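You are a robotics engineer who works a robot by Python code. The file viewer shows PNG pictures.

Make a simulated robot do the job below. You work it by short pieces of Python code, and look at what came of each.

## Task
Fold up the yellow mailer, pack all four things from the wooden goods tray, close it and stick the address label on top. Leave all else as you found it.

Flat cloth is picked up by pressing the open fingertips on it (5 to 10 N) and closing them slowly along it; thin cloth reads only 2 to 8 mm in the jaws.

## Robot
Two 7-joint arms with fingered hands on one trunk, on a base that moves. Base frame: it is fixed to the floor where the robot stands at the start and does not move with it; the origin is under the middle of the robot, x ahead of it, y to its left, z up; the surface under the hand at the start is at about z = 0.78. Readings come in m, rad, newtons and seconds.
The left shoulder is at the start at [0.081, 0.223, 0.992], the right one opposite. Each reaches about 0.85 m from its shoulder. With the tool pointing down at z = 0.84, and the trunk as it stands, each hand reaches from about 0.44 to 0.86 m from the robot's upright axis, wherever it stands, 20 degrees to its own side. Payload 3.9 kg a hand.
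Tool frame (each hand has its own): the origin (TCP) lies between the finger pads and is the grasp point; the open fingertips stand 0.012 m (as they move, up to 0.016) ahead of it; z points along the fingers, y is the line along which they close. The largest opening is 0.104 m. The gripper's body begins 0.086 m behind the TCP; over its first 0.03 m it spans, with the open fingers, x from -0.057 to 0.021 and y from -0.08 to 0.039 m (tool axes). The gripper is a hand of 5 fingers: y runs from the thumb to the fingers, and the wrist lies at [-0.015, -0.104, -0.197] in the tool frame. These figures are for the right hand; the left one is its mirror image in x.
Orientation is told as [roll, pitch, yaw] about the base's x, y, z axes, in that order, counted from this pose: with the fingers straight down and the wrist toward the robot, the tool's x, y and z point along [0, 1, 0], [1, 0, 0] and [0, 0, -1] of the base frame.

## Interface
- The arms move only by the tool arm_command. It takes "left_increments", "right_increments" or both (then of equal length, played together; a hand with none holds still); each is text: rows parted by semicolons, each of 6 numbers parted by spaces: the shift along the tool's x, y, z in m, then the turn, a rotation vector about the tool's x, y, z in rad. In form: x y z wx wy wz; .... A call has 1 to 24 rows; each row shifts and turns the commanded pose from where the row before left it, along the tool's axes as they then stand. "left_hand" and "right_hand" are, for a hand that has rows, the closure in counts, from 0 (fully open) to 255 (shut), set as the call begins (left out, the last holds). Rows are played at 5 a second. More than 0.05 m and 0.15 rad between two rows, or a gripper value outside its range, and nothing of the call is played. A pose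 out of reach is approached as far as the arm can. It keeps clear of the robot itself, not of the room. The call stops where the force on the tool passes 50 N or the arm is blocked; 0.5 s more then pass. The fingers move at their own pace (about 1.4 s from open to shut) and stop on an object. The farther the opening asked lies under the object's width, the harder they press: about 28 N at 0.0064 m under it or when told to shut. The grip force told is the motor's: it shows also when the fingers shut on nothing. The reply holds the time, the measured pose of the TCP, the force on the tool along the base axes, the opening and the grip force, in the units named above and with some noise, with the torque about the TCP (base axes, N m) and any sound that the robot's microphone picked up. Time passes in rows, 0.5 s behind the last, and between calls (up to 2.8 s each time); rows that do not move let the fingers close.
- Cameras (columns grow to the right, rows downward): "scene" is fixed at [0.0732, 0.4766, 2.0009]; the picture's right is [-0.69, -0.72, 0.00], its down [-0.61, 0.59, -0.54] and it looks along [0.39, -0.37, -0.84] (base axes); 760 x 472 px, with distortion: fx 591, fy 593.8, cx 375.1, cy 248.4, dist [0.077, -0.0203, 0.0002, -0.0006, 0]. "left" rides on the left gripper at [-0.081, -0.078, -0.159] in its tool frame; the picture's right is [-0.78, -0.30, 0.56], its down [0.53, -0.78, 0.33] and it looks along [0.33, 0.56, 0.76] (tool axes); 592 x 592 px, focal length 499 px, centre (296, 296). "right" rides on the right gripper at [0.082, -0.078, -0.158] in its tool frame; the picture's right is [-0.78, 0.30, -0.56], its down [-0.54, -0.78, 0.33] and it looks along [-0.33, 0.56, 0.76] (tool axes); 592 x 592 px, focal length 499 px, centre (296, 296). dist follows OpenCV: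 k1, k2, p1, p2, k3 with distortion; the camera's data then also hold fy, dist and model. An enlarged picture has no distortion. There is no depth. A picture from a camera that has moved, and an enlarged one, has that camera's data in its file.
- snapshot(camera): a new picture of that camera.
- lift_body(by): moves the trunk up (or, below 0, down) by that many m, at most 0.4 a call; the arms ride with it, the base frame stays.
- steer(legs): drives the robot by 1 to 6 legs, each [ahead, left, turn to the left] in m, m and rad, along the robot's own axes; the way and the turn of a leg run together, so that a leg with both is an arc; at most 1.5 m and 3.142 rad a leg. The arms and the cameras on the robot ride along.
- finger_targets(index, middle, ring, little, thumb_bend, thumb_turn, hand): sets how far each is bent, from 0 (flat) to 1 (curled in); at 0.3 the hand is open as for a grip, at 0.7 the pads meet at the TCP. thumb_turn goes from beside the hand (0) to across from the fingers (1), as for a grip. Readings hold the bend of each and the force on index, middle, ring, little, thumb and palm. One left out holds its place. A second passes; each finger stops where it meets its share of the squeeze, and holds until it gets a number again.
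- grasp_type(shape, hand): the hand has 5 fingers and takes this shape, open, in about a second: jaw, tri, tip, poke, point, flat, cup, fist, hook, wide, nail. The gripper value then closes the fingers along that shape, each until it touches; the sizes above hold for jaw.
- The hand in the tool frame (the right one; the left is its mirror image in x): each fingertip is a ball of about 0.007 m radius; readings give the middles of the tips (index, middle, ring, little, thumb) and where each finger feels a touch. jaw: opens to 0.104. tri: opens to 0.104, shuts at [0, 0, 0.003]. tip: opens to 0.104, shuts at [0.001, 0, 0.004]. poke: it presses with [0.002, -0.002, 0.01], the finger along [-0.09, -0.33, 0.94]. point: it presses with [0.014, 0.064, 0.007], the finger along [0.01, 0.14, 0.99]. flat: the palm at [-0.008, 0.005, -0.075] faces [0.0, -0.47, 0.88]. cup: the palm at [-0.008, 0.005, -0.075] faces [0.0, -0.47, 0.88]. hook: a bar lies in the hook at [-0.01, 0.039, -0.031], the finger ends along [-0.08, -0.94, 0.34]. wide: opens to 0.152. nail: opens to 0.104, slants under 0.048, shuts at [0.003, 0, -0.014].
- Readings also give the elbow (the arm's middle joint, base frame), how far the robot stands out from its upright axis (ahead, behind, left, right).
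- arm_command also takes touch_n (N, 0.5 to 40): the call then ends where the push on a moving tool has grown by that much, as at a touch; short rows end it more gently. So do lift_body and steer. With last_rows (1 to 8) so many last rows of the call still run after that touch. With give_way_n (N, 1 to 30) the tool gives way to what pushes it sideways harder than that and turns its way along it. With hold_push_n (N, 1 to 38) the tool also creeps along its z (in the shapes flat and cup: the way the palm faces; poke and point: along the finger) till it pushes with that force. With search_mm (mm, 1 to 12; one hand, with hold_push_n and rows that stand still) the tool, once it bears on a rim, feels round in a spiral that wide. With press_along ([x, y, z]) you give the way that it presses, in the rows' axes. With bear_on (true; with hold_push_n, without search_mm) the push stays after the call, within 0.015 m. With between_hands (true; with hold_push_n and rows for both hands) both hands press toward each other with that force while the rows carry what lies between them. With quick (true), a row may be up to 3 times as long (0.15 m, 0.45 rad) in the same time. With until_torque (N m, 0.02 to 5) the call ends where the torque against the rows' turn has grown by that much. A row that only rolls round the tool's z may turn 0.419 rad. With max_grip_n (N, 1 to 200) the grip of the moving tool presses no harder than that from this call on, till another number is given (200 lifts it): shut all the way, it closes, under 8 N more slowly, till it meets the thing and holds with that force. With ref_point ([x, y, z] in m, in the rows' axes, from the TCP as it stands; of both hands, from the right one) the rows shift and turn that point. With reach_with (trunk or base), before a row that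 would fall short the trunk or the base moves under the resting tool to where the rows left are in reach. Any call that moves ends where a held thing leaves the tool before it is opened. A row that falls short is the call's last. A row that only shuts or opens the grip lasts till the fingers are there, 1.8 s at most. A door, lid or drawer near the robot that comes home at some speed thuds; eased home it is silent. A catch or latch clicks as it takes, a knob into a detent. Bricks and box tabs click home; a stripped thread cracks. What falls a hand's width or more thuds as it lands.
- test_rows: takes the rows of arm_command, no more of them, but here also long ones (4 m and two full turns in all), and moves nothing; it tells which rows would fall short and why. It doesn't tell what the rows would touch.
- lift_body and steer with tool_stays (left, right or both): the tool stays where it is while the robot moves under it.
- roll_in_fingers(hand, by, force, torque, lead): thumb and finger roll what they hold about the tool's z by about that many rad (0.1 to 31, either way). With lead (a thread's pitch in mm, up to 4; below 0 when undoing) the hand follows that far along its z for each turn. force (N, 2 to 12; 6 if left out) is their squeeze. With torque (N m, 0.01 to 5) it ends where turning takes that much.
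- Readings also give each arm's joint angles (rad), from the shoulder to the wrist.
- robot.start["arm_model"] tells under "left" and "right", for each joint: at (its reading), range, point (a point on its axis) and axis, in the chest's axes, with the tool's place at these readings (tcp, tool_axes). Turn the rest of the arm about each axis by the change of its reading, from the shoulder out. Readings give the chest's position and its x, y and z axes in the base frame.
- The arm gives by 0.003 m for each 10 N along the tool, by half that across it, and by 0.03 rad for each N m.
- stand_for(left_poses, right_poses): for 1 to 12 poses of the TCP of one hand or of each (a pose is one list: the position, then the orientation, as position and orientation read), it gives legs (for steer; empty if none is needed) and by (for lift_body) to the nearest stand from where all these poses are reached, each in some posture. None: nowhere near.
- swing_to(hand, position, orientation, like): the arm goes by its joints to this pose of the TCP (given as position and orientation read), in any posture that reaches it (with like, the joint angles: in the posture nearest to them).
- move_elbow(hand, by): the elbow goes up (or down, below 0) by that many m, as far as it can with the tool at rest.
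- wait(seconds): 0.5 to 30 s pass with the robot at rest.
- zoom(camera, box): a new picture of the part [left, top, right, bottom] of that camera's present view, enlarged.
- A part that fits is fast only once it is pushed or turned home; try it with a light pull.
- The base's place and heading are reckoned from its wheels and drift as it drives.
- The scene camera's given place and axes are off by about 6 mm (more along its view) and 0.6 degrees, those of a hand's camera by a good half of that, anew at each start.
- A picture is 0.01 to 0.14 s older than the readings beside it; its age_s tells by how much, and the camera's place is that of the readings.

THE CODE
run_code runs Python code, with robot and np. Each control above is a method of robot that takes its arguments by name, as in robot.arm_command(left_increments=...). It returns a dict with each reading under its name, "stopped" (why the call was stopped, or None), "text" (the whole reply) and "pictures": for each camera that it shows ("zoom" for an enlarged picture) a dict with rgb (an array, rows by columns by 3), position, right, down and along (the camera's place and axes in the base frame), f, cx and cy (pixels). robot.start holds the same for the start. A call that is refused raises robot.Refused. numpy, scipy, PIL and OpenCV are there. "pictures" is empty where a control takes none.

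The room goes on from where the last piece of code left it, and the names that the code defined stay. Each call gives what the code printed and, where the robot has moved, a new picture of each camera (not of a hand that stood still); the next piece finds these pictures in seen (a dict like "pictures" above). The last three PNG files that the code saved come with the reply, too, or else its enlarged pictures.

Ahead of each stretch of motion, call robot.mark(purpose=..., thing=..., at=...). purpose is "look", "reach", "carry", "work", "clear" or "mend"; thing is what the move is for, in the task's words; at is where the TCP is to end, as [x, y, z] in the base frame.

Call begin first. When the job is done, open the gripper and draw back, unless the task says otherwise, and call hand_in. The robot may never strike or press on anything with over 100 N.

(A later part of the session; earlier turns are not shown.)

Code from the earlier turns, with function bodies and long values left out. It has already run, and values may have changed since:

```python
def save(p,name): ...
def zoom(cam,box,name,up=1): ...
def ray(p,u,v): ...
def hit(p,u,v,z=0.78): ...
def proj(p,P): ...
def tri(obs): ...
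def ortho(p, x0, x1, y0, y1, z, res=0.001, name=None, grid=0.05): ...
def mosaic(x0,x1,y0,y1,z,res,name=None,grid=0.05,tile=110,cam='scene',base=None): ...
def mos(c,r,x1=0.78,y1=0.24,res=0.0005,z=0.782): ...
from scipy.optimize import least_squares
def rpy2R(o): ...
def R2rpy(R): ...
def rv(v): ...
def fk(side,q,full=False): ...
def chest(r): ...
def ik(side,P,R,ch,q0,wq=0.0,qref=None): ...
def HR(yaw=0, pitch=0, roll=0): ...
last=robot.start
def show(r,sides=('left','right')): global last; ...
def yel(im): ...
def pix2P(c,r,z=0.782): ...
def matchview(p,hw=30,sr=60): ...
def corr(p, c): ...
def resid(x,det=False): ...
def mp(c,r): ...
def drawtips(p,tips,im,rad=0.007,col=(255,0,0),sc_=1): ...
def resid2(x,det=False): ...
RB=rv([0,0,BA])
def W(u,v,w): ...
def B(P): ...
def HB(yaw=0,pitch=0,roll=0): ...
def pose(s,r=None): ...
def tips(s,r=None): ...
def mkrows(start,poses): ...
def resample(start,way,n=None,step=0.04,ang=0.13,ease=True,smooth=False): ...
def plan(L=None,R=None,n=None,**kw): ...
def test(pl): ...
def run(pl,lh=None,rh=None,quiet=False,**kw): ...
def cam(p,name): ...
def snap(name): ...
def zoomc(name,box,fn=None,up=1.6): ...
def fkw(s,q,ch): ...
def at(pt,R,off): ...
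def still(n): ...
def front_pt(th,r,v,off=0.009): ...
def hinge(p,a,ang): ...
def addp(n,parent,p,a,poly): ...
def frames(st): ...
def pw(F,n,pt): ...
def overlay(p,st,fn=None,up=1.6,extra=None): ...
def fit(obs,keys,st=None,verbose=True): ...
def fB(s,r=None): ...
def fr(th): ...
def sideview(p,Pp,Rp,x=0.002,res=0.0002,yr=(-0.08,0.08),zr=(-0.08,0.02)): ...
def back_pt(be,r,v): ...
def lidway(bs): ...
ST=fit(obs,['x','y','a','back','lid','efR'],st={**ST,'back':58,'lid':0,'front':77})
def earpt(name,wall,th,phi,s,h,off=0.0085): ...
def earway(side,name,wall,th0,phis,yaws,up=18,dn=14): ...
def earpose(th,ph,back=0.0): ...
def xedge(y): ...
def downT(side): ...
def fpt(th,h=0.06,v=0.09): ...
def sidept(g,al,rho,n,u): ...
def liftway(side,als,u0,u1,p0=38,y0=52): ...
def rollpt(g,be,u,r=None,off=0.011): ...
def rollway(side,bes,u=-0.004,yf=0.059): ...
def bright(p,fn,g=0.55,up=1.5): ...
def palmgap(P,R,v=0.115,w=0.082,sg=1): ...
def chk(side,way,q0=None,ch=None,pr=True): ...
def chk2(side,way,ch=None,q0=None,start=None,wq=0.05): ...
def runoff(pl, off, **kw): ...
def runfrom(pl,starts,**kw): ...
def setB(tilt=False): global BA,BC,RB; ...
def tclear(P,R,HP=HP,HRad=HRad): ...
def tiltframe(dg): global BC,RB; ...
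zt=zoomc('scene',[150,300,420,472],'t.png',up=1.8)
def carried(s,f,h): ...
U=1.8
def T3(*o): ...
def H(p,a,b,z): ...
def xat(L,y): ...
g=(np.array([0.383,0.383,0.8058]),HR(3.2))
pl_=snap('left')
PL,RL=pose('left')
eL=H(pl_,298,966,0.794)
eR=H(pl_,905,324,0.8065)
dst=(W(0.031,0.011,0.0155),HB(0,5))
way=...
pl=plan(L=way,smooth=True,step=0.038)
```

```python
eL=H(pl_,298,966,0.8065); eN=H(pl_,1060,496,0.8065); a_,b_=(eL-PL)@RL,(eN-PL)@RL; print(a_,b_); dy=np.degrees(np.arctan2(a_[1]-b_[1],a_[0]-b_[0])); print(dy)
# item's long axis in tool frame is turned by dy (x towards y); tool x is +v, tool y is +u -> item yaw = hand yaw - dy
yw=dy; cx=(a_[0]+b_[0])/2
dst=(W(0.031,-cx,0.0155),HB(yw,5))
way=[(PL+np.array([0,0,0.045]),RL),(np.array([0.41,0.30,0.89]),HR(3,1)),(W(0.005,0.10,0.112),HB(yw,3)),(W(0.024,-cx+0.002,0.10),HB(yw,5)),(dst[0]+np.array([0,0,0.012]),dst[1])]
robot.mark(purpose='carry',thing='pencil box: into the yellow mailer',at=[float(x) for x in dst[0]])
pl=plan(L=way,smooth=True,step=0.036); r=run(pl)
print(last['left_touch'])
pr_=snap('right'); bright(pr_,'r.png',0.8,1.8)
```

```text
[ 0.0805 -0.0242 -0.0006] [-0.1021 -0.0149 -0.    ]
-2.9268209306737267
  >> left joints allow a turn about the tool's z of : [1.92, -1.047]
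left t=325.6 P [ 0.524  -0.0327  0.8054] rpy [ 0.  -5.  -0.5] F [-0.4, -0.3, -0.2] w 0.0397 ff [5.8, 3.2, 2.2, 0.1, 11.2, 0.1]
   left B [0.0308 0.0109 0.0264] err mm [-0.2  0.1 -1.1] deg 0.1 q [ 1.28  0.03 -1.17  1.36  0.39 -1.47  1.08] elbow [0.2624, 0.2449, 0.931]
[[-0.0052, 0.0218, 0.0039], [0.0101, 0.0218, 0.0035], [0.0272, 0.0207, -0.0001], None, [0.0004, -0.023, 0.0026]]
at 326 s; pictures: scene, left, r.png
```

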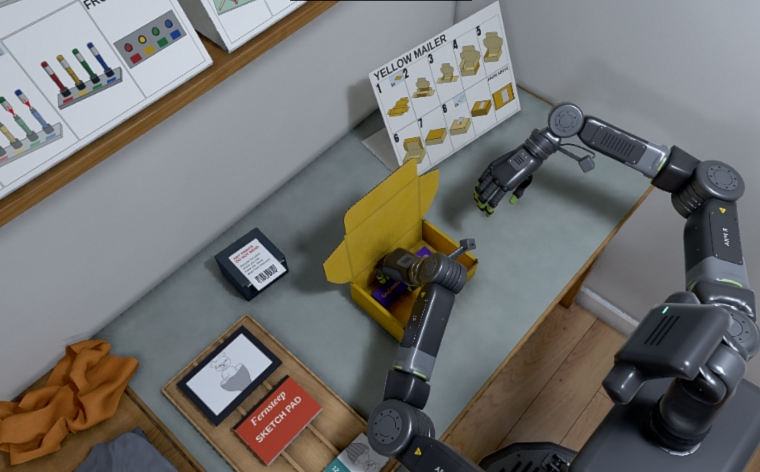

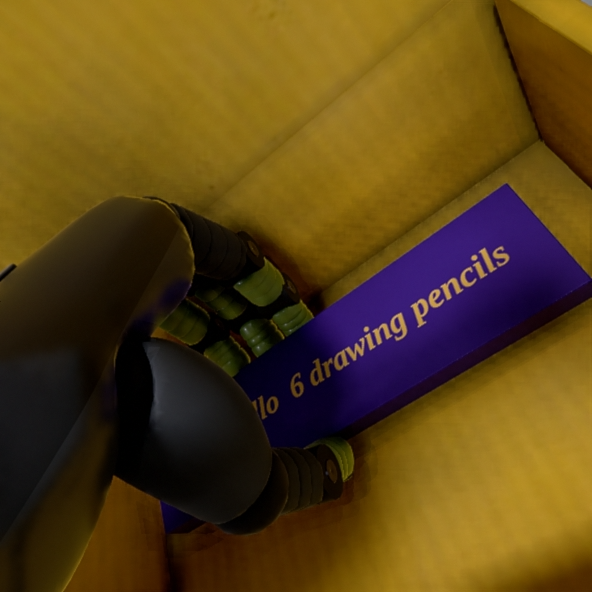

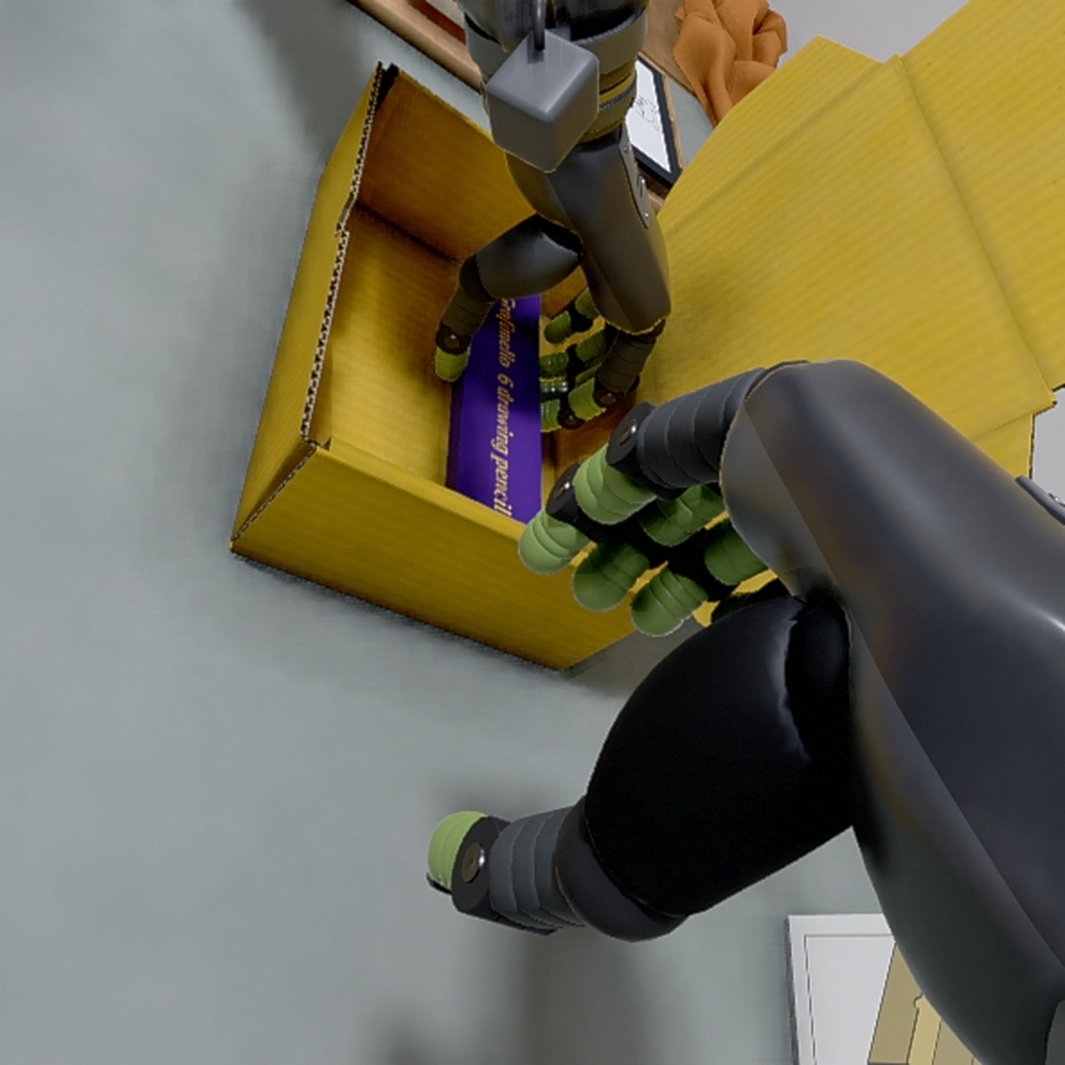

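```python
PL,RL=pose('left')
pl={'left':[(PL+np.array([0,0,-0.004*k]),RL) for k in (1,2,3,3.5)]}
r=run(pl,touch_n=2.5)
robot.mark(purpose='clear',thing='pencil box',at=[float(x) for x in W(0.01,0.02,0.11)])
r=show(robot.arm_command(left_increments=still(2),left_hand=126),sides=['left'])
PL,RL=pose('left')
hov=(np.array([0.298,0.325,0.875]),HR(-91))
way=[(PL+np.array([-0.002,0,0.03]),RL),(W(0.01,0.03,0.11),HB(-8,3)),(np.array([0.39,0.2,0.895]),HR(-50)),hov]
pl=plan(L=way,smooth=True,step=0.04); test(pl)
robot.mark(purpose='reach',thing='pack of 12 cards on the goods tray',at=[float(x) for x in hov[0]])
r=run(pl)
show(robot.grasp_type(shape='wide',hand='left'),sides=['left']); print(last['left_fingertips'])
pl_=snap('left'); bright(pl_,'l.png',0.9,1.8); pr_=snap('right'); bright(pr_,'r.png',0.8,1.8)
```

```text
STOPPED: stopped in row 4 (left hand): the force on the tool changed by as much as was asked; the commanded pose now lies on the row's line, as far along as the tool got
  >> left joints allow a turn about the tool's z of : [1.92, -1.047]
  >> stopped in row 4 (left hand) : the force on the tool changed by as much as was asked; the commanded pose now lies on the row's line, as far along as the tool got
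left t=326.9 P [ 0.5252 -0.0326  0.7966] rpy [ 0.  -5.  -0.5] F [0.1, 0.9, 0.4] w 0.0393 ff [5.7, 3.3, 2.3, 0.0, 11.9, 0.1]
   left B [0.032  0.0109 0.0176] err mm [1.2 0.1 5.2] deg 0.0 q [ 1.27  0.03 -1.17  1.35  0.38 -1.45  1.08] elbow [0.2584, 0.2459, 0.9258]
  >> left joints allow a turn about the tool's z of : [1.92, -1.047]
left t=328.7 P [ 0.5254 -0.035   0.7976] rpy [-0.1 -5.  -0.6] F [-1.2, 0.0, 1.9] w 0.0546 ff [0.1, 1.3, 0.0, 0.0, 2.7, 0.1]
every row is in reach
left fingertips at the last pose, as now bent (base frame): [[0.29, 0.296, 0.871], [0.307, 0.294, 0.871], [0.324, 0.295, 0.875], [0.339, 0.292, 0.887], [0.297, 0.364, 0.872]]
  >> left joints allow a turn about the tool's z of : [2.443, -2.269]
left t=332.3 P [0.296  0.3292 0.8754] rpy [  0.   -0.2 -90.9] F [0.7, 0.8, -0.2] w 0.0518 ff [0.0, 0.0, 0.0, 0.1, 0.1, 0.1]
   left B [-0.1825  0.3816  0.0964] err mm [-2.   4.2  0.4] deg 0.2 q [ 0.89  1.21 -0.52  1.9   1.96 -1.56 -1.01] elbow [0.0485, 0.5501, 0.9833]
left t=333.2 P [0.2955 0.3292 0.8755] rpy [ -0.1  -0.2 -90.9] F [0.2, 0.5, 0.0] w 0.1499 ff [0.0, 0.0, 0.1, 0.0, 0.0, 0.1]
[[-0.0057, 0.0815, -0.0136], [0.0111, 0.0826, -0.0125], [0.0283, 0.0811, -0.0147], [0.0454, 0.0734, -0.0326], [0.0012, -0.0825, -0.0124]]
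at 333 s; pictures: scene, left, l.png, r.png
```

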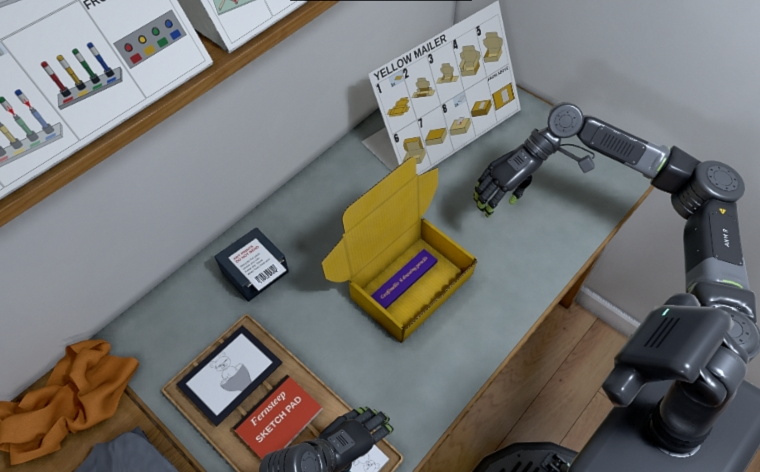

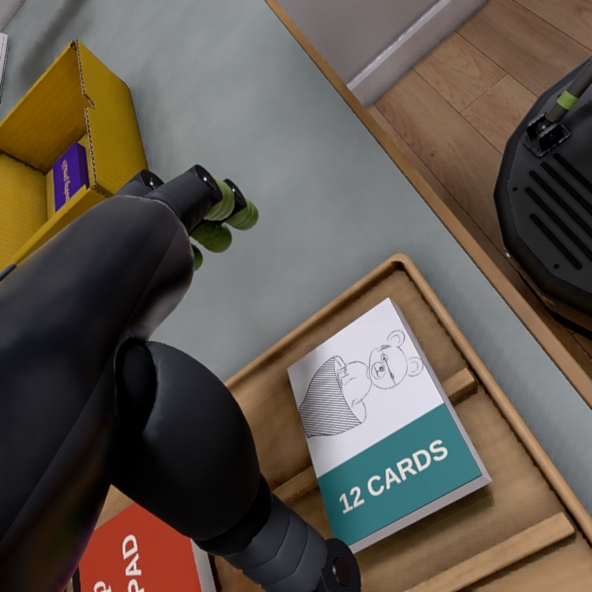

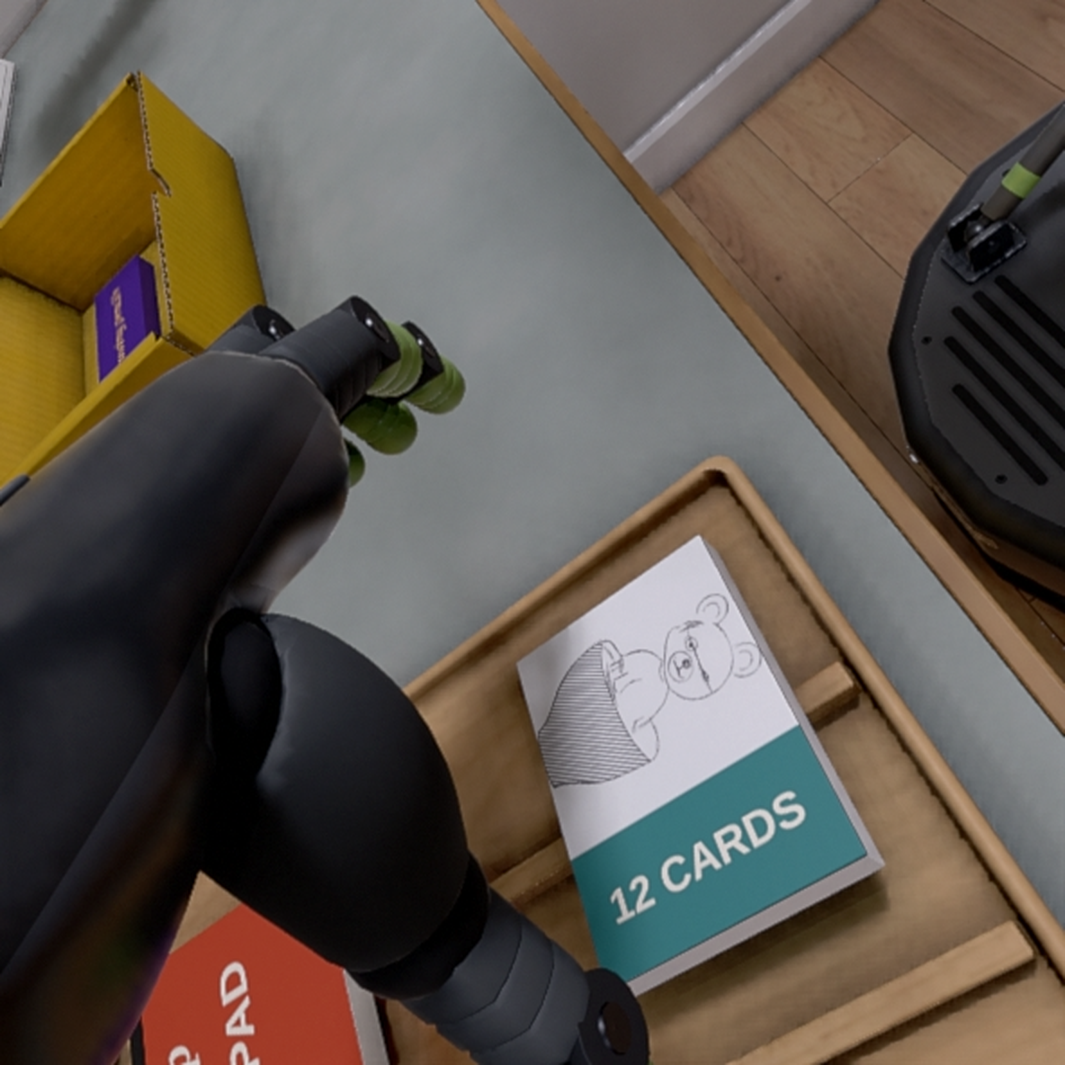

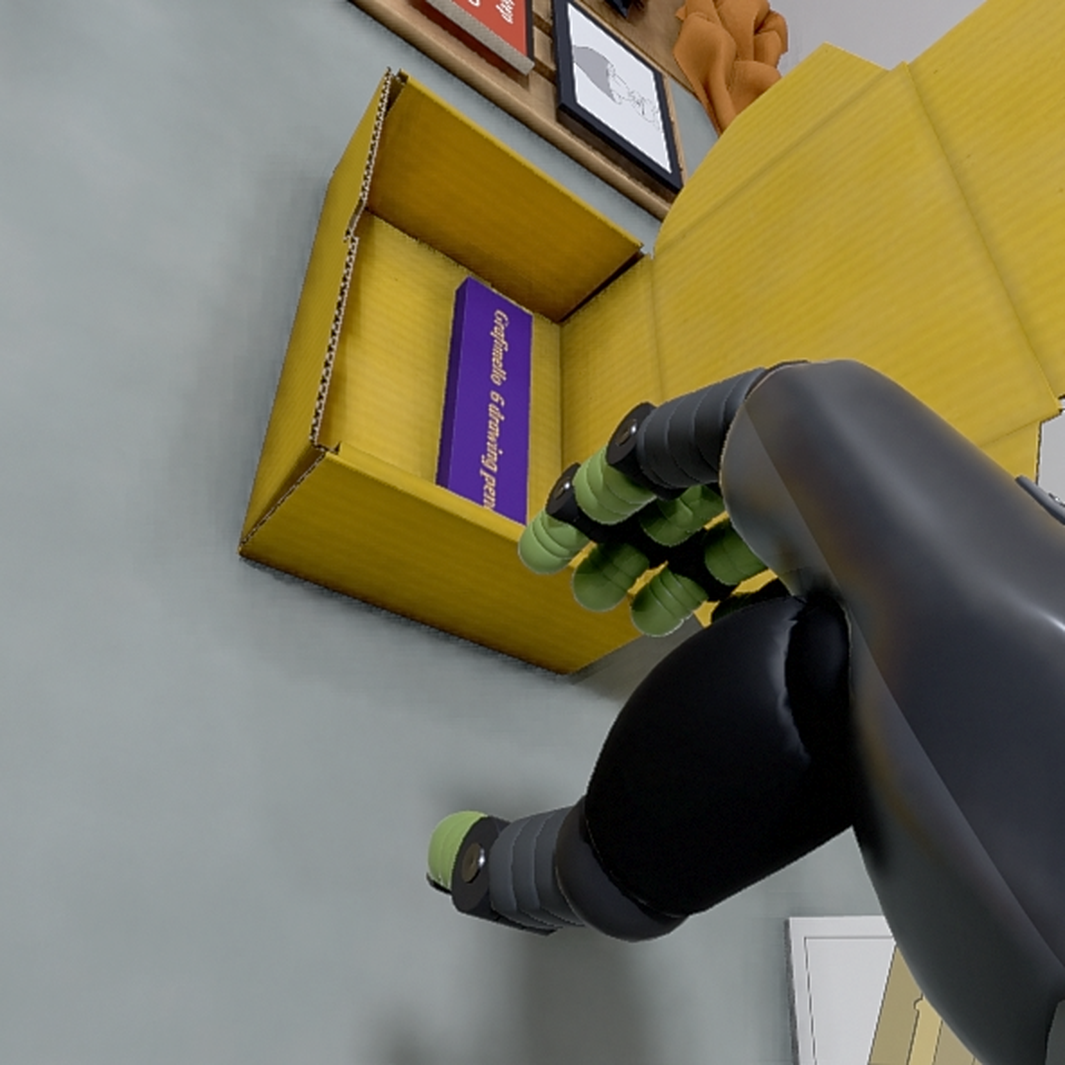

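```python
def boxfit(p,pts,keys=('x','y','a','front','back')):
    names={'sRt':('sideR',(-0.0803,-0.195,0.0)),'sRb':('sideR',(-0.0803,-0.1215,0.0)),'fR':('front',(-0.152,-0.118,0.0)),'bRb':('sideR',(0.0803,-0.1215,0.0)),'fL':('front',(-0.152,0.118,0.0)),'bL':('back',(0.153,0.118)),'cL':('floor',(0.078,0.1125)),'lL':('lid',(0.3077,0.111)),'lR':('lid',(0.3077,-0.111))}
    return fit([(p,*names[k],(v[0]/U,v[1]/U)) for k,v in pts.items()],list(keys))
st=boxfit(pr_,{'sRt':(326,452),'sRb':(239,553),'fR':(310,440),'bRb':(571,674),'fL':(387,68),'bL':(651,254),'cL':(560,323),'lL':(905,63),'lR':(1059,411)}); ST.update(st); setB()
print('pencils',[B(H(pr_,a,b,0.7955)).round(4) for a,b in ((468,278),(532,315),(447,487),(527,520))])
print('cards nr tri',tri([(pl_,699/U,535/U),(zt,1194/U,796/U)]),tri([(pl_,517/U,662/U),(zt,1065/U,661/U)]))
C=np.array([H(pl_,a,b,0.81) for a,b in ((699,535),(517,662),(868,855))]); print(C.round(4),np.linalg.norm(C[0]-C[1]),np.linalg.norm(C[0]-C[2]))
print([(z,H(pl_,884,864,z).round(4)) for z in (0.79,0.794,0.798,0.80)])
```

```text
{'x': 0.5029, 'y': -0.0428, 'a': 0.7945, 'front': 86.3852, 'back': 85.5102} res mm [ 1.1 -0.2 -0.2 -0.7  0.1  0.4 -1.5 -0.6  0.2 -0.8 -0.2 -1.6 -0.3  3.   0.8 -1.9  2.   0.9]
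pencils [array([0.0013, 0.0859, 0.0165]), array([0.0454, 0.0875, 0.0165]), array([-0.0005, -0.0599,  0.0165]), array([ 0.0448, -0.0575,  0.0165])]
cards nr tri (array([0.2658, 0.2739, 0.8043]), [1.1406247329836815e-05, 1.1406247329945335e-05]) (array([0.3402, 0.2724, 0.7977]), [0.0001971793554603138, 0.00019717935546034285])
[[0.2646 0.2772 0.81  ]
 [0.3339 0.2796 0.81  ]
 [0.2648 0.372  0.81  ]] 0.06939886705158962 0.094881412981489
[(0.79, array([0.2666, 0.3723, 0.79  ])), (0.794, array([0.2658, 0.3729, 0.794 ])), (0.798, array([0.265 , 0.3734, 0.798 ])), (0.8, array([0.2645, 0.3737, 0.8   ]))]
at 333 s; pictures: none, as the robot has not moved
```

```python
za=zoomc('left',[270,240,510,570]); bright(za,'a.png',0.7,1.8); print(za['rgb'].shape)
```

```text
(592, 592, 3)
at 333 s; pictures: a.png
```

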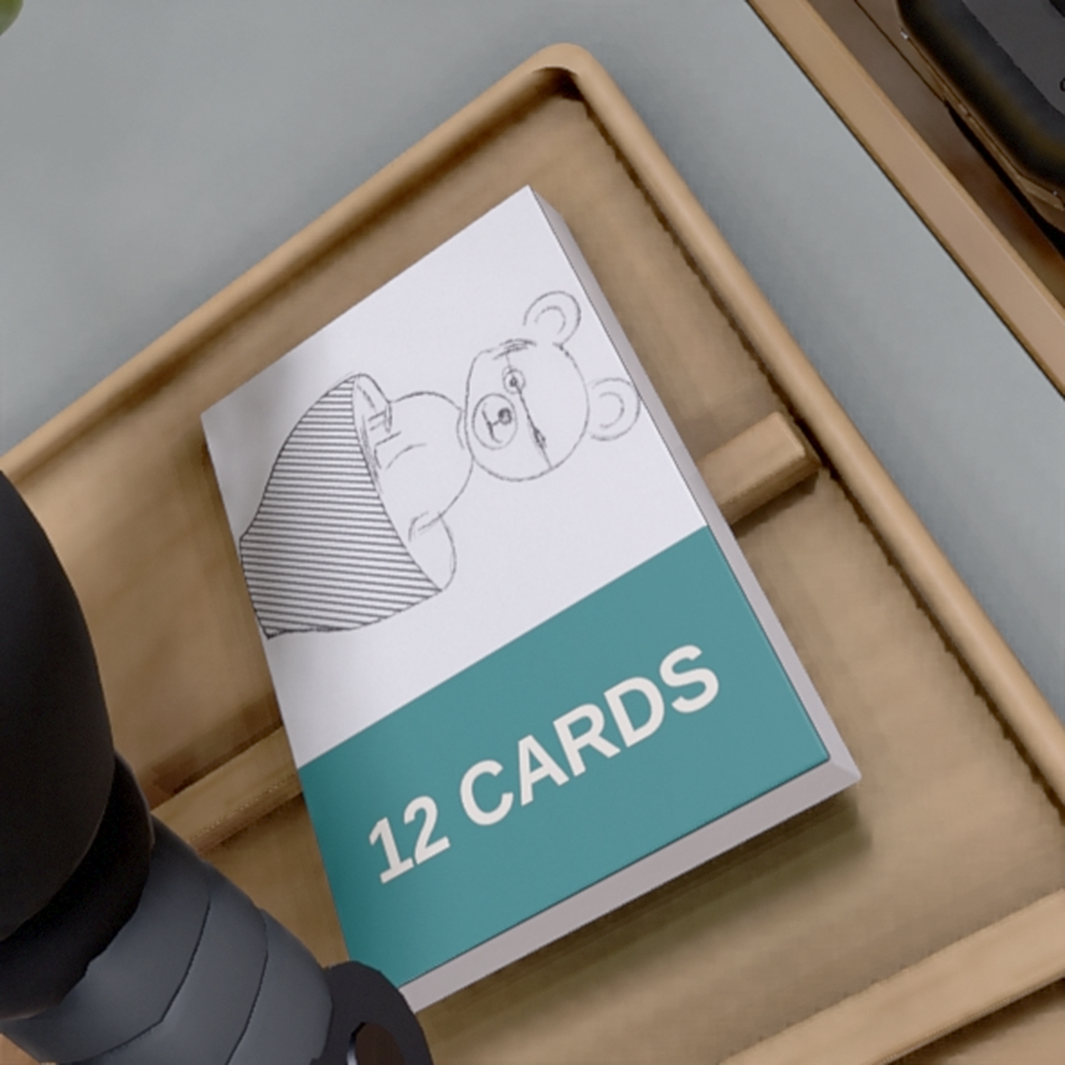

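```python
def cardpts(x):
    R=rv([0,0,x[3]])@rv([x[4],0,0]); c=x[:3]; a,b,t=0.037,x[6]/2,x[5]
    return [c+R@np.array(p) for p in ((-a,-b,0),(a,-b,0),(-a,b,0),(-a,b,-t),(-a,-b,-t),(a,b,0))]
def f(x):
    P=cardpts(x); r=[]
    for i,p,uv in ((0,za,(530,185)),(1,za,(201,415)),(2,za,(829,762)),(3,za,(862,776)),(4,za,(561,214)),(0,zt,(1194,796)),(1,zt,(1065,661)),(5,zt,(868,842))):
        dep=(P[i]-p['position'])@p['along']; r+=list((proj(p,P[i])[0]-np.array(uv)/U)*dep/p['f']*1000*(1 if p is za else 0.3))
    return r
s=least_squares(f,[0.303,0.325,0.805,0,0.17,0.012,0.105]); print(s.x.round(4),np.degrees(s.x[3:5]),np.round(s.fun,1)); CP=np.array(cardpts(s.x)); print(CP.round(4))
for z in (0.793,0.796): print(z,[H(za,a,b,z).round(4) for a,b in ((0,459),(280,252),(520,63))],[H(za,a,b,z).round(4) for a,b in ((290,275),(290,290))])
print('floor/rim foot',[H(za,a,b,0.783).round(4) for a,b in ((300,305),(540,110))])
```

```text
[0.302  0.3231 0.8073 0.0306 0.1781 0.0106 0.104 ] [ 1.7533 10.2021] [ 0.2  0.1 -0.2  0.   0.1 -0.2 -0.2  0.4  0.  -0.   0.5 -0.4 -0.3  0.   0.6  0.3]
[[0.2666 0.2708 0.7981]
 [0.3406 0.2731 0.7981]
 [0.2635 0.3732 0.8166]
 [0.2634 0.375  0.8061]
 [0.2665 0.2727 0.7877]
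 [0.3374 0.3754 0.8166]]
0.793 [array([0.3896, 0.2535, 0.793 ]), array([0.3158, 0.2501, 0.793 ]), array([0.2591, 0.2455, 0.793 ])] [array([0.3157, 0.2556, 0.793 ]), array([0.3168, 0.2583, 0.793 ])]
0.796 [array([0.3874, 0.2555, 0.796 ]), array([0.3146, 0.2521, 0.796 ]), array([0.2586, 0.2475, 0.796 ])] [array([0.3144, 0.2575, 0.796 ]), array([0.3156, 0.2602, 0.796 ])]
floor/rim foot [array([0.3202, 0.2562, 0.783 ]), array([0.2619, 0.2498, 0.783 ])]
at 333 s; pictures: none, as the robot has not moved
```

```python
g=(np.array([0.297,0.3235,0.8045]),HR(-88.3,-8))
robot.mark(purpose='reach',thing='pack of 12 cards',at=[float(x) for x in g[0]])
pl=plan(L=[(g[0]+np.array([0,0,0.016]),g[1])],n=5); r=run(pl,lh=66); print(tips('left').round(4))
pl=plan(L=[g],n=4); r=run(pl,touch_n=3); print(tips('left').round(4),last['left_touch'])
```

```text
>> left joints allow a turn about the tool's z of : [2.618, -2.094]
left t=334.8 P [0.2987 0.3243 0.82  ] rpy [ -0.1   8.  -88.4] F [-0.1, 0.8, 0.6] w 0.1117 ff [0.0, 0.0, 0.0, 0.0, 0.0, 0.0]
   left B [-0.1991  0.3699  0.041 ] err mm [ 1.7  0.8 -0.5] deg 0.1 q [ 0.84  1.17 -0.61  1.96  1.74 -1.5  -0.93] elbow [0.0498, 0.5448, 0.9676]
[[0.2938 0.2645 0.8107]
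 [0.3108 0.2624 0.8093]
 [0.327  0.2616 0.813 ]
 [0.3421 0.2654 0.8316]
 [0.2969 0.3868 0.8283]]
  >> left joints allow a turn about the tool's z of : [2.618, -2.094]
left t=335.9 P [0.2969 0.3234 0.8049] rpy [ -0.1   8.  -88.4] F [-1.2, -0.5, -0.7] w 0.1135 ff [0.0, 0.2, 0.1, 0.0, 0.0, 0.1]
   left B [-0.2009  0.369   0.0259] err mm [-0.1 -0.1  0.4] deg 0.1 q [ 0.81  1.17 -0.62  1.96  1.72 -1.46 -0.95] elbow [0.05, 0.5435, 0.9646]
[[0.2921 0.261  0.7961]
 [0.309  0.2615 0.7942]
 [0.3252 0.2607 0.7979]
 [0.3407 0.2668 0.8148]
 [0.2952 0.3864 0.8146]] [None, [0.0105, 0.0719, 0.0017], None, None, None]
at 336 s; pictures: scene, left
```

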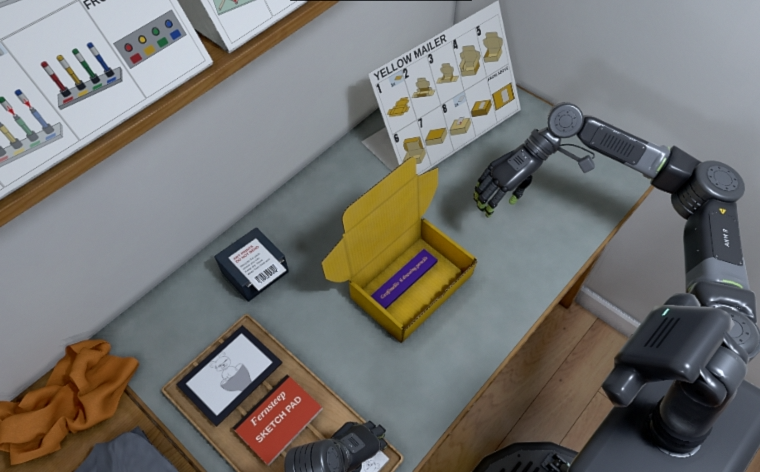

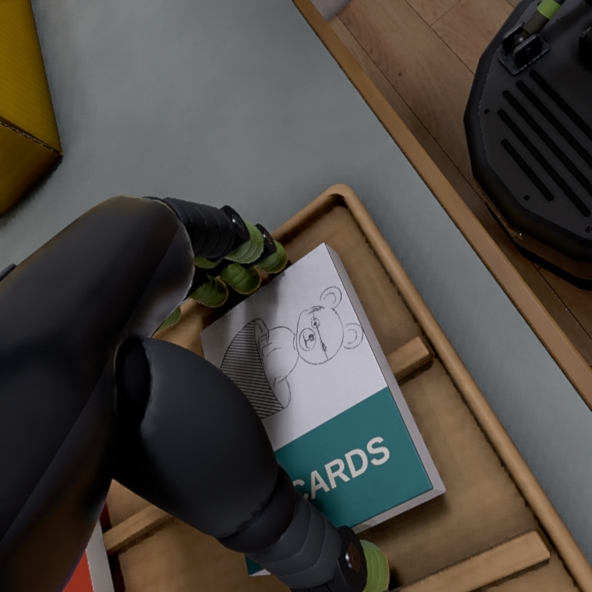

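```python
pl=plan(L=[(np.array([0.297,0.3235,0.8033]),HR(-88.3,-6.8))],n=1); pl['left']*=4
r=run(pl,lh=255,max_grip_n=12); print(tips('left').round(4),last['left_touch'],last['left_gripper_force'])
pl_=snap('left'); bright(pl_,'l.png',0.8,1.8)
```

```text
>> left joints allow a turn about the tool's z of : [2.618, -2.094]
left t=337.2 P [0.2972 0.3232 0.8045] rpy [  0.5   6.9 -88.2] F [0.1, -0.1, 2.0] w 0.0984 ff [6.3, 4.3, 2.1, 0.1, 12.7, 0.0]
   left B [-0.2006  0.3688  0.0255] err mm [ 0.2 -0.3  1.2] deg 0.5 q [ 0.79  1.18 -0.61  1.96  1.74 -1.44 -0.97] elbow [0.0435, 0.5484, 0.9665]
[[0.2927 0.2659 0.7951]
 [0.3105 0.2673 0.7933]
 [0.3261 0.2678 0.798 ]
 [0.3419 0.2722 0.816 ]
 [0.2946 0.3815 0.8091]] [[-0.006, 0.0535, -0.0001], [0.0107, 0.0522, 0.0027], [0.027, 0.0521, 0.0014], None, [-0.001, -0.0525, -0.0044]] 11.9
at 337 s; pictures: scene, left, l.png
```

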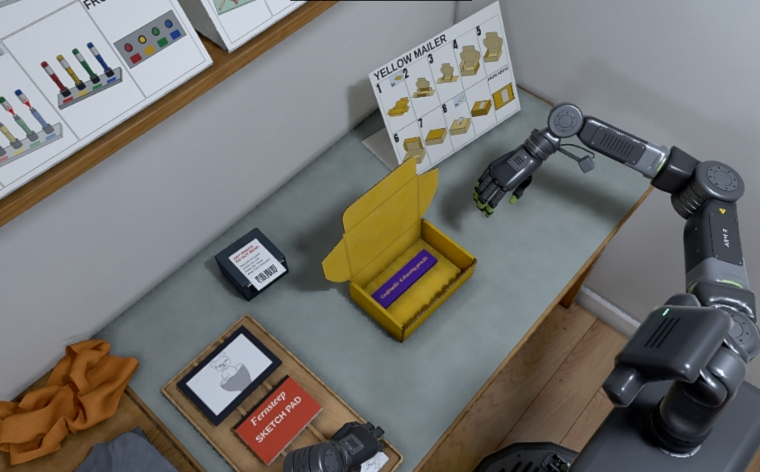

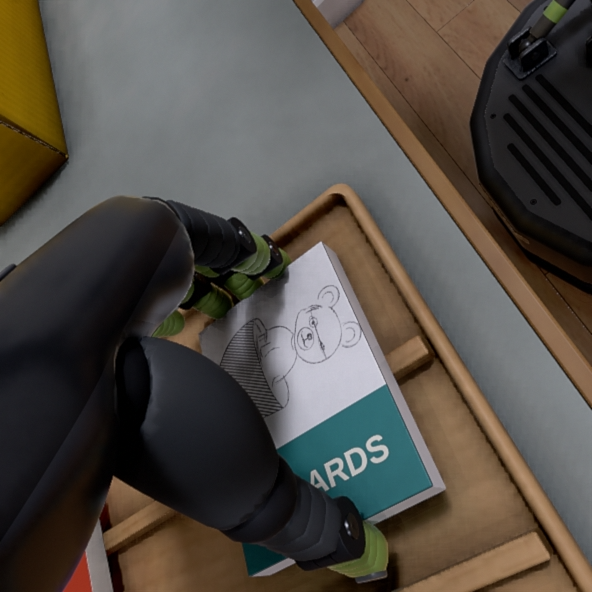

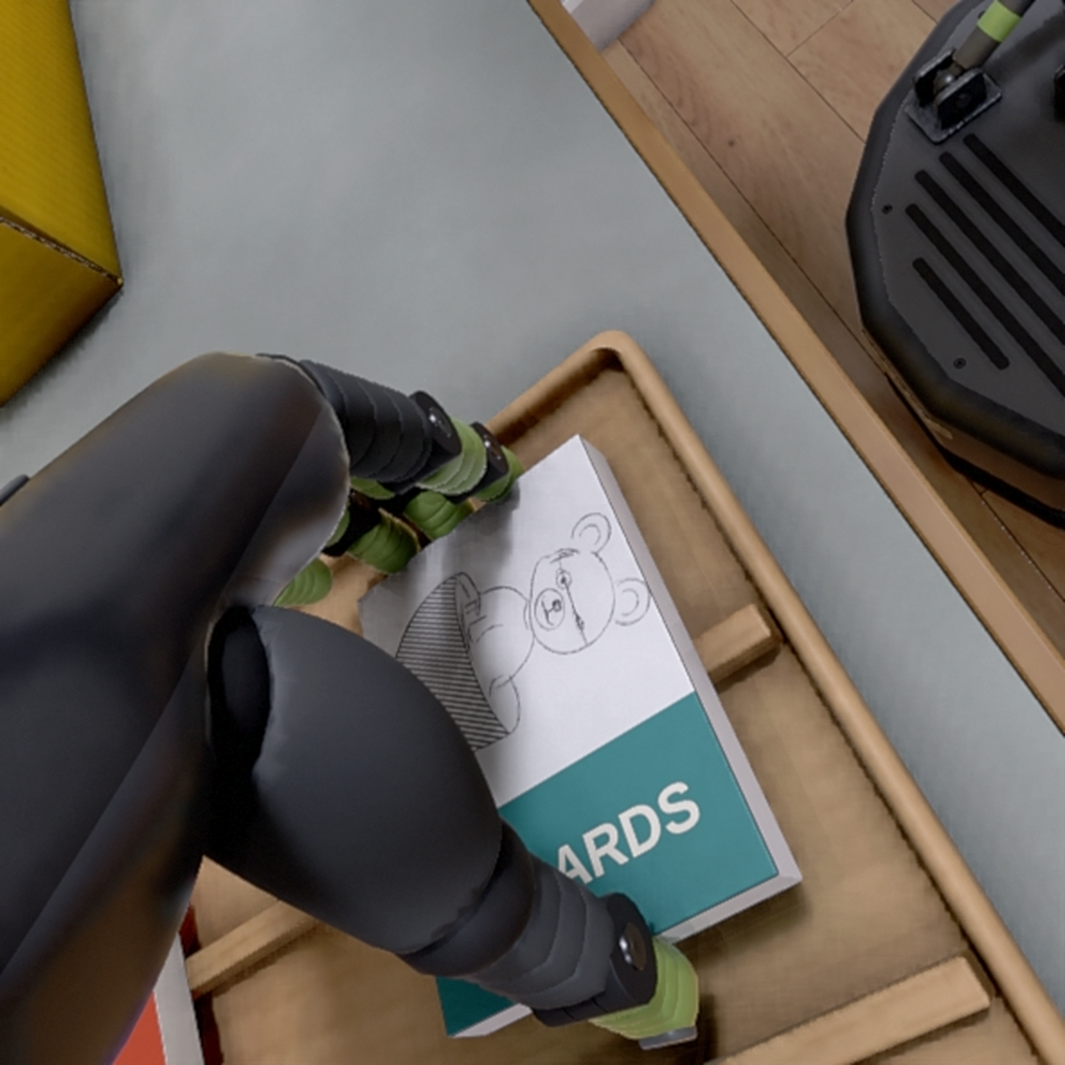

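```python
PL,RL=pose('left')
crel=(CP-PL)@RL; print(crel.round(4))
dst=(W(-0.0445,0.0,0.030),HB(-90,2))
way=[(PL+np.array([0,0.003,0.04]),HR(-88.3,-4)),(np.array([0.33,0.27,0.89]),HR(-88.5,0)),(W(-0.055,0.08,0.113),HB(-90,2)),(W(-0.045,0.005,0.10),HB(-90,2)),dst]
robot.mark(purpose='carry',thing='pack of 12 cards: into the yellow mailer',at=[float(x) for x in W(-0.025,0,0.012)])
pl=plan(L=way,smooth=True,step=0.036); test(pl); r=run(pl)
print(last['left_touch'])
pl_=snap('left'); bright(pl_,'l.png',0.6,1.8); pr_=snap('right'); bright(pr_,'r.png',0.7,1.8)
```

```text
[[-0.0322  0.0518 -0.0001]
 [ 0.0418  0.0518  0.0005]
 [-0.0321 -0.0521 -0.0062]
 [-0.0322 -0.0527  0.0044]
 [-0.0323  0.0512  0.0104]
 [ 0.0419 -0.052  -0.0055]]
every row is in reach
left fingertips at the last pose, as now bent (base frame): [[0.454, -0.102, 0.806], [0.471, -0.1, 0.805], [0.487, -0.1, 0.808], [0.503, -0.093, 0.825], [0.457, 0.015, 0.803]]
  >> left joints allow a turn about the tool's z of : [0.873, -2.967]
left t=341.9 P [ 0.4582 -0.0435  0.8073] rpy [ -0.1  -1.9 -89. ] F [0.0, -0.4, -0.6] w 0.1024 ff [6.8, 3.5, 2.4, 0.0, 12.7, 0.0]
   left B [-0.0447 -0.0001  0.0283] err mm [-0.2 -0.1 -1.7] deg 0.2 q [ 1.27  0.12 -0.98  1.21  1.38 -1.33 -0.72] elbow [0.2582, 0.2773, 0.9284]
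[[-0.0055, 0.0515, 0.002], [0.0119, 0.0508, 0.0045], [0.0271, 0.0518, 0.0013], None, [0.0001, -0.0539, -0.0047]]
at 342 s; pictures: scene, left, l.png, r.png
```

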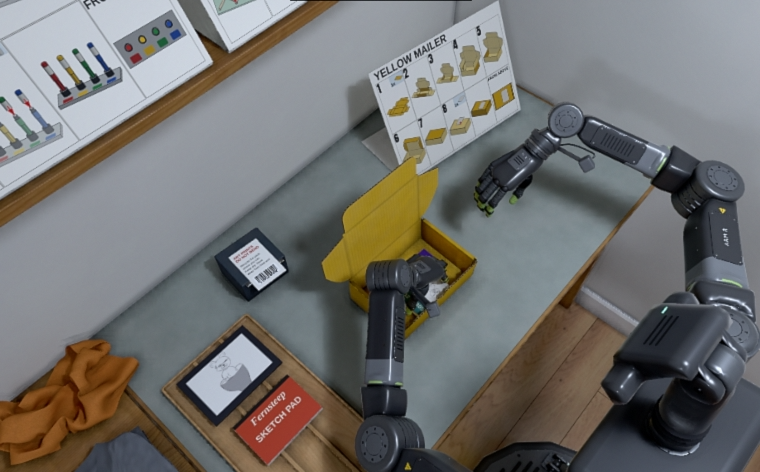

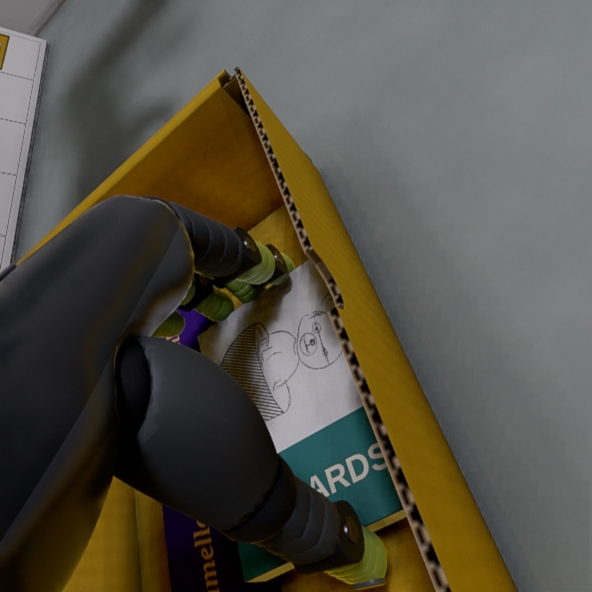

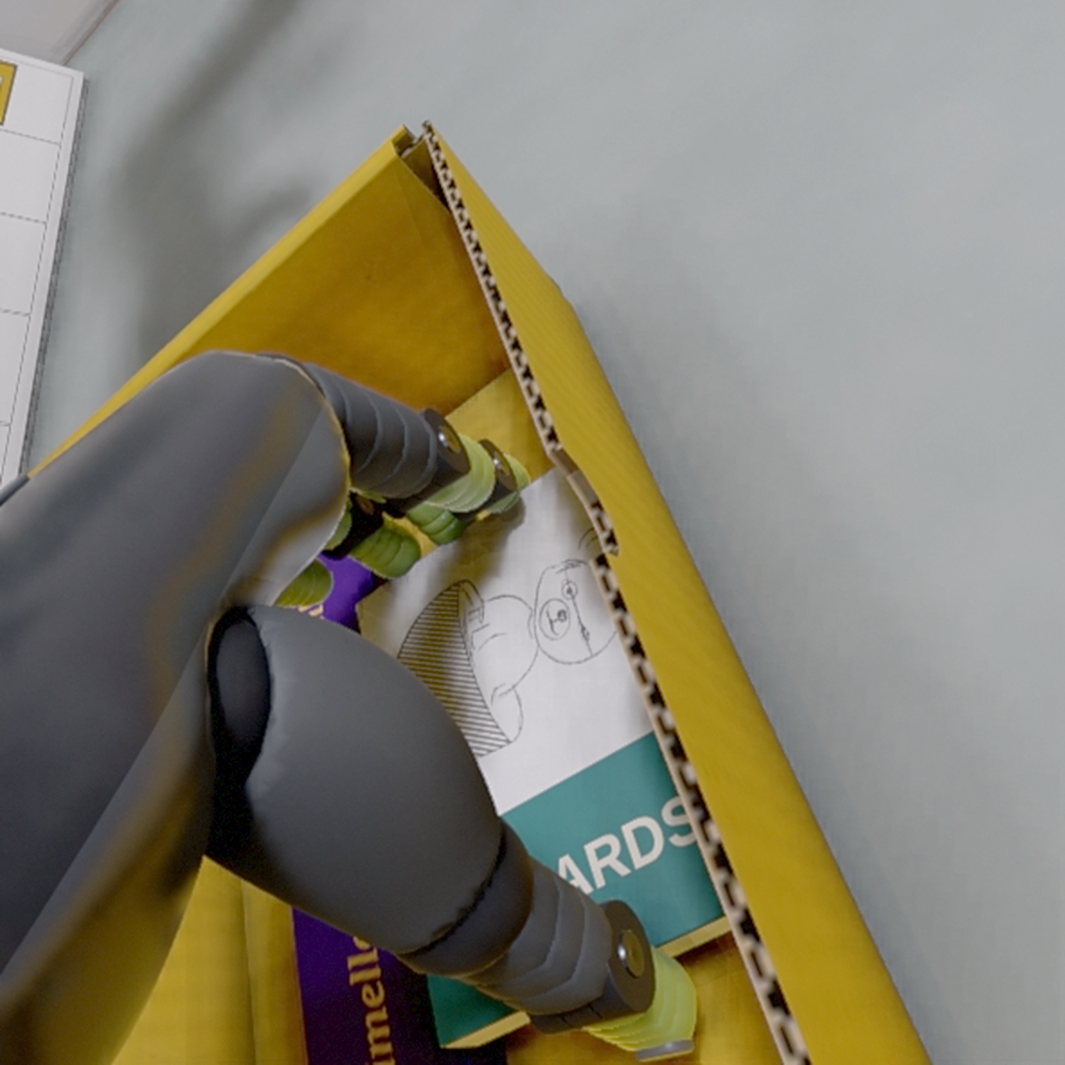

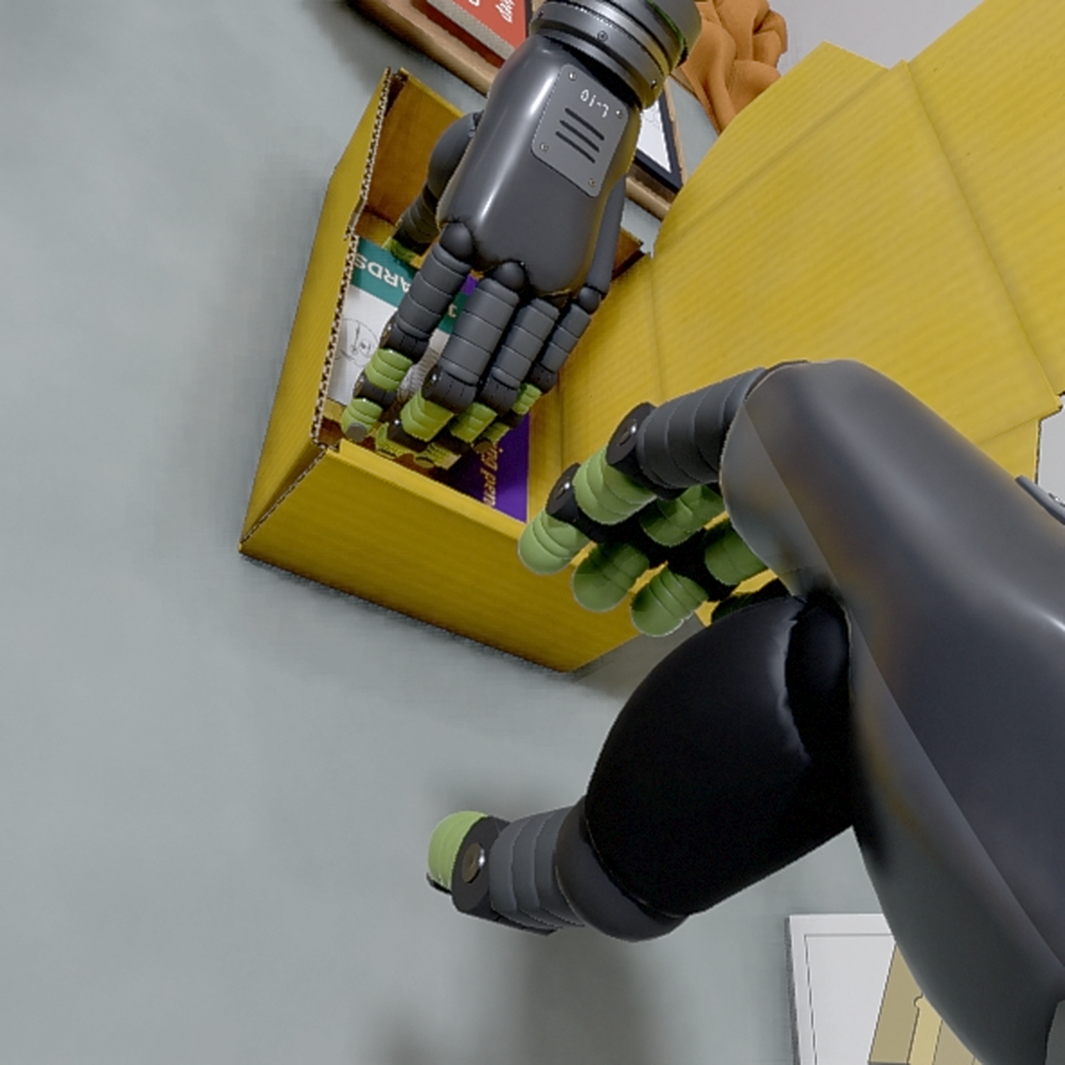

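```python
PL,RL=pose('left'); zc_=PL[2]+0.004
print('cards back edge',B(H(pl_,441,1047,zc_)),B(H(pl_,358,603,zc_-0.002)))
print('pencil far top',B(H(pl_,293,910,0.7955)),B(H(pl_,308,1060,0.7955)),'near foot',B(H(pl_,506,1052,0.783)))
pl={'left':[(PL+np.array([0,0,-0.004*k]),RL) for k in (1,2,3,3.6)]}
r=run(pl,touch_n=2.5); print(last['left_touch'],B(tips('left')))
```

```text
cards back edge [-0.0036  0.0543  0.0323] [-0.003  -0.0494  0.0303]
pencil far top [0.0465 0.0087 0.0165] [0.0473 0.0422 0.0165] near foot [0.0025 0.055  0.004 ]
STOPPED: stopped in row 4 (left hand): the force on the tool changed by as much as was asked; the commanded pose now lies on the row's line, as far along as the tool got
  >> left joints allow a turn about the tool's z of : [0.873, -2.269]
  >> stopped in row 4 (left hand) : the force on the tool changed by as much as was asked; the commanded pose now lies on the row's line, as far along as the tool got
left t=343.7 P [ 0.4603 -0.0436  0.795 ] rpy [ -0.2  -2.1 -89.1] F [-1.1, 0.5, 0.8] w 0.1023 ff [5.6, 3.7, 3.0, 0.0, 12.2, 0.0]
   left B [-0.0426 -0.0002  0.016 ] err mm [ 2.1 -0.1  2.1] deg 0.3 q [ 1.25  0.11 -0.99  1.19  1.38 -1.31 -0.74] elbow [0.2563, 0.2752, 0.9244]
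[[-0.0061, 0.0519, 0.0014], [0.0109, 0.0509, 0.0041], [0.0265, 0.0513, 0.001], None, [-0.0001, -0.0532, -0.0045]] [[-0.0489 -0.0579  0.015 ]
 [-0.0316 -0.056   0.0143]
 [-0.0156 -0.0565  0.0176]
 [ 0.0008 -0.05    0.035 ]
 [-0.0425  0.0598  0.0129]]
at 344 s; pictures: scene, left
```

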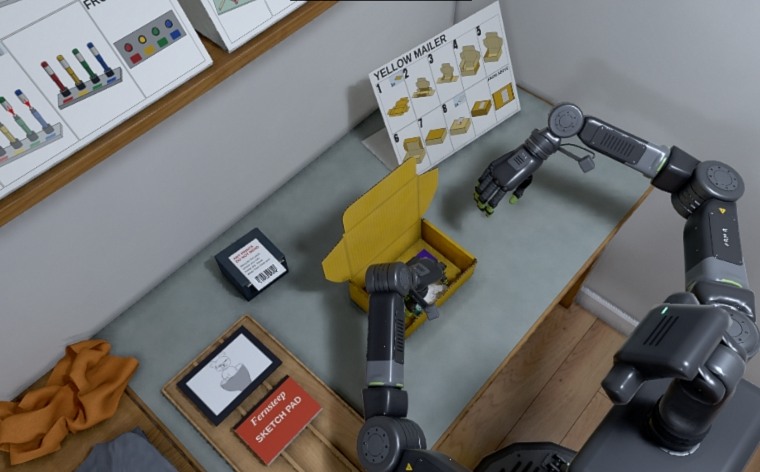

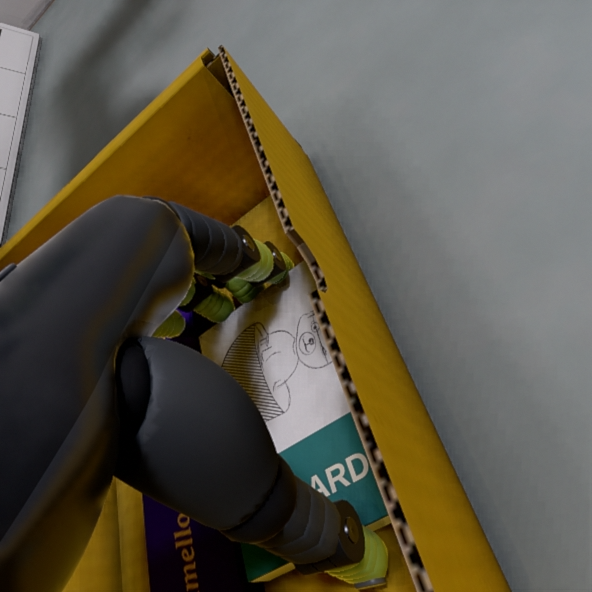

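```python
PL,RL=pose('left')
tg=(PL+RB@np.array([0.021,0,0.001]),RL)
pl=plan(L=[(PL+RB@np.array([0.003,0,0.0015]),RL),tg],n=4); r=run(pl)
robot.mark(purpose='clear',thing='pack of 12 cards',at=[float(x) for x in W(-0.025,0.02,0.11)])
r=show(robot.arm_command(left_increments=still(2),left_hand=60),sides=['left'])
PL,RL=pose('left')
hov=(np.array([0.4805,0.370,0.855]),HR(3.2))
way=[(PL+np.array([0,0,0.04]),RL),(W(-0.03,0.02,0.108),HB(-86,1)),(np.array([0.46,0.2,0.895]),HR(-45)),hov]
pl=plan(L=way,smooth=True,step=0.04); test(pl)
robot.mark(purpose='reach',thing='sketch pad on the goods tray',at=[float(x) for x in hov[0]])
r=run(pl)
pl_=snap('left'); bright(pl_,'l.png',0.8,1.8); pr_=snap('right'); bright(pr_,'r.png',0.8,1.8)
```

```text
>> left joints allow a turn about the tool's z of : [0.524, -2.793]
left t=344.8 P [ 0.4819 -0.043   0.7952] rpy [ -0.1  -1.9 -89. ] F [0.4, -0.1, -0.6] w 0.1017 ff [5.1, 4.0, 3.1, 0.1, 12.0, 0.0]
   left B [-0.021   0.0001  0.0162] err mm [ 0.6  0.3 -0.8] deg 0.2 q [ 1.29  0.07 -0.97  1.06  1.4  -1.32 -0.82] elbow [0.263, 0.26, 0.9349]
  >> left joints allow a turn about the tool's z of : [0.524, -2.793]
left t=346.2 P [ 0.4818 -0.0431  0.7953] rpy [  0.   -1.9 -89. ] F [0.2, 0.6, 0.6] w 0.1156 ff [0.0, 0.1, 0.0, 0.1, 0.1, 0.0]
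every row is in reach
left fingertips at the last pose, as now bent (base frame): [[0.544, 0.367, 0.855], [0.543, 0.384, 0.853], [0.543, 0.401, 0.857], [0.537, 0.416, 0.876], [0.413, 0.366, 0.857]]
  >> left joints allow a turn about the tool's z of : [2.094, -2.793]
left t=350.6 P [0.4786 0.3704 0.8551] rpy [0.1 0.  3.3] F [1.2, 0.6, 0.2] w 0.1157 ff [0.0, 0.0, 0.1, 0.0, 0.1, 0.1]
   left B [-0.0186  0.4135  0.0761] err mm [-1.9  0.4  0.1] deg 0.1 q [ 1.08  0.97 -0.71  1.76  0.91 -1.38  0.58] elbow [0.1195, 0.5129, 0.9586]
at 351 s; pictures: scene, left, l.png, r.png
```

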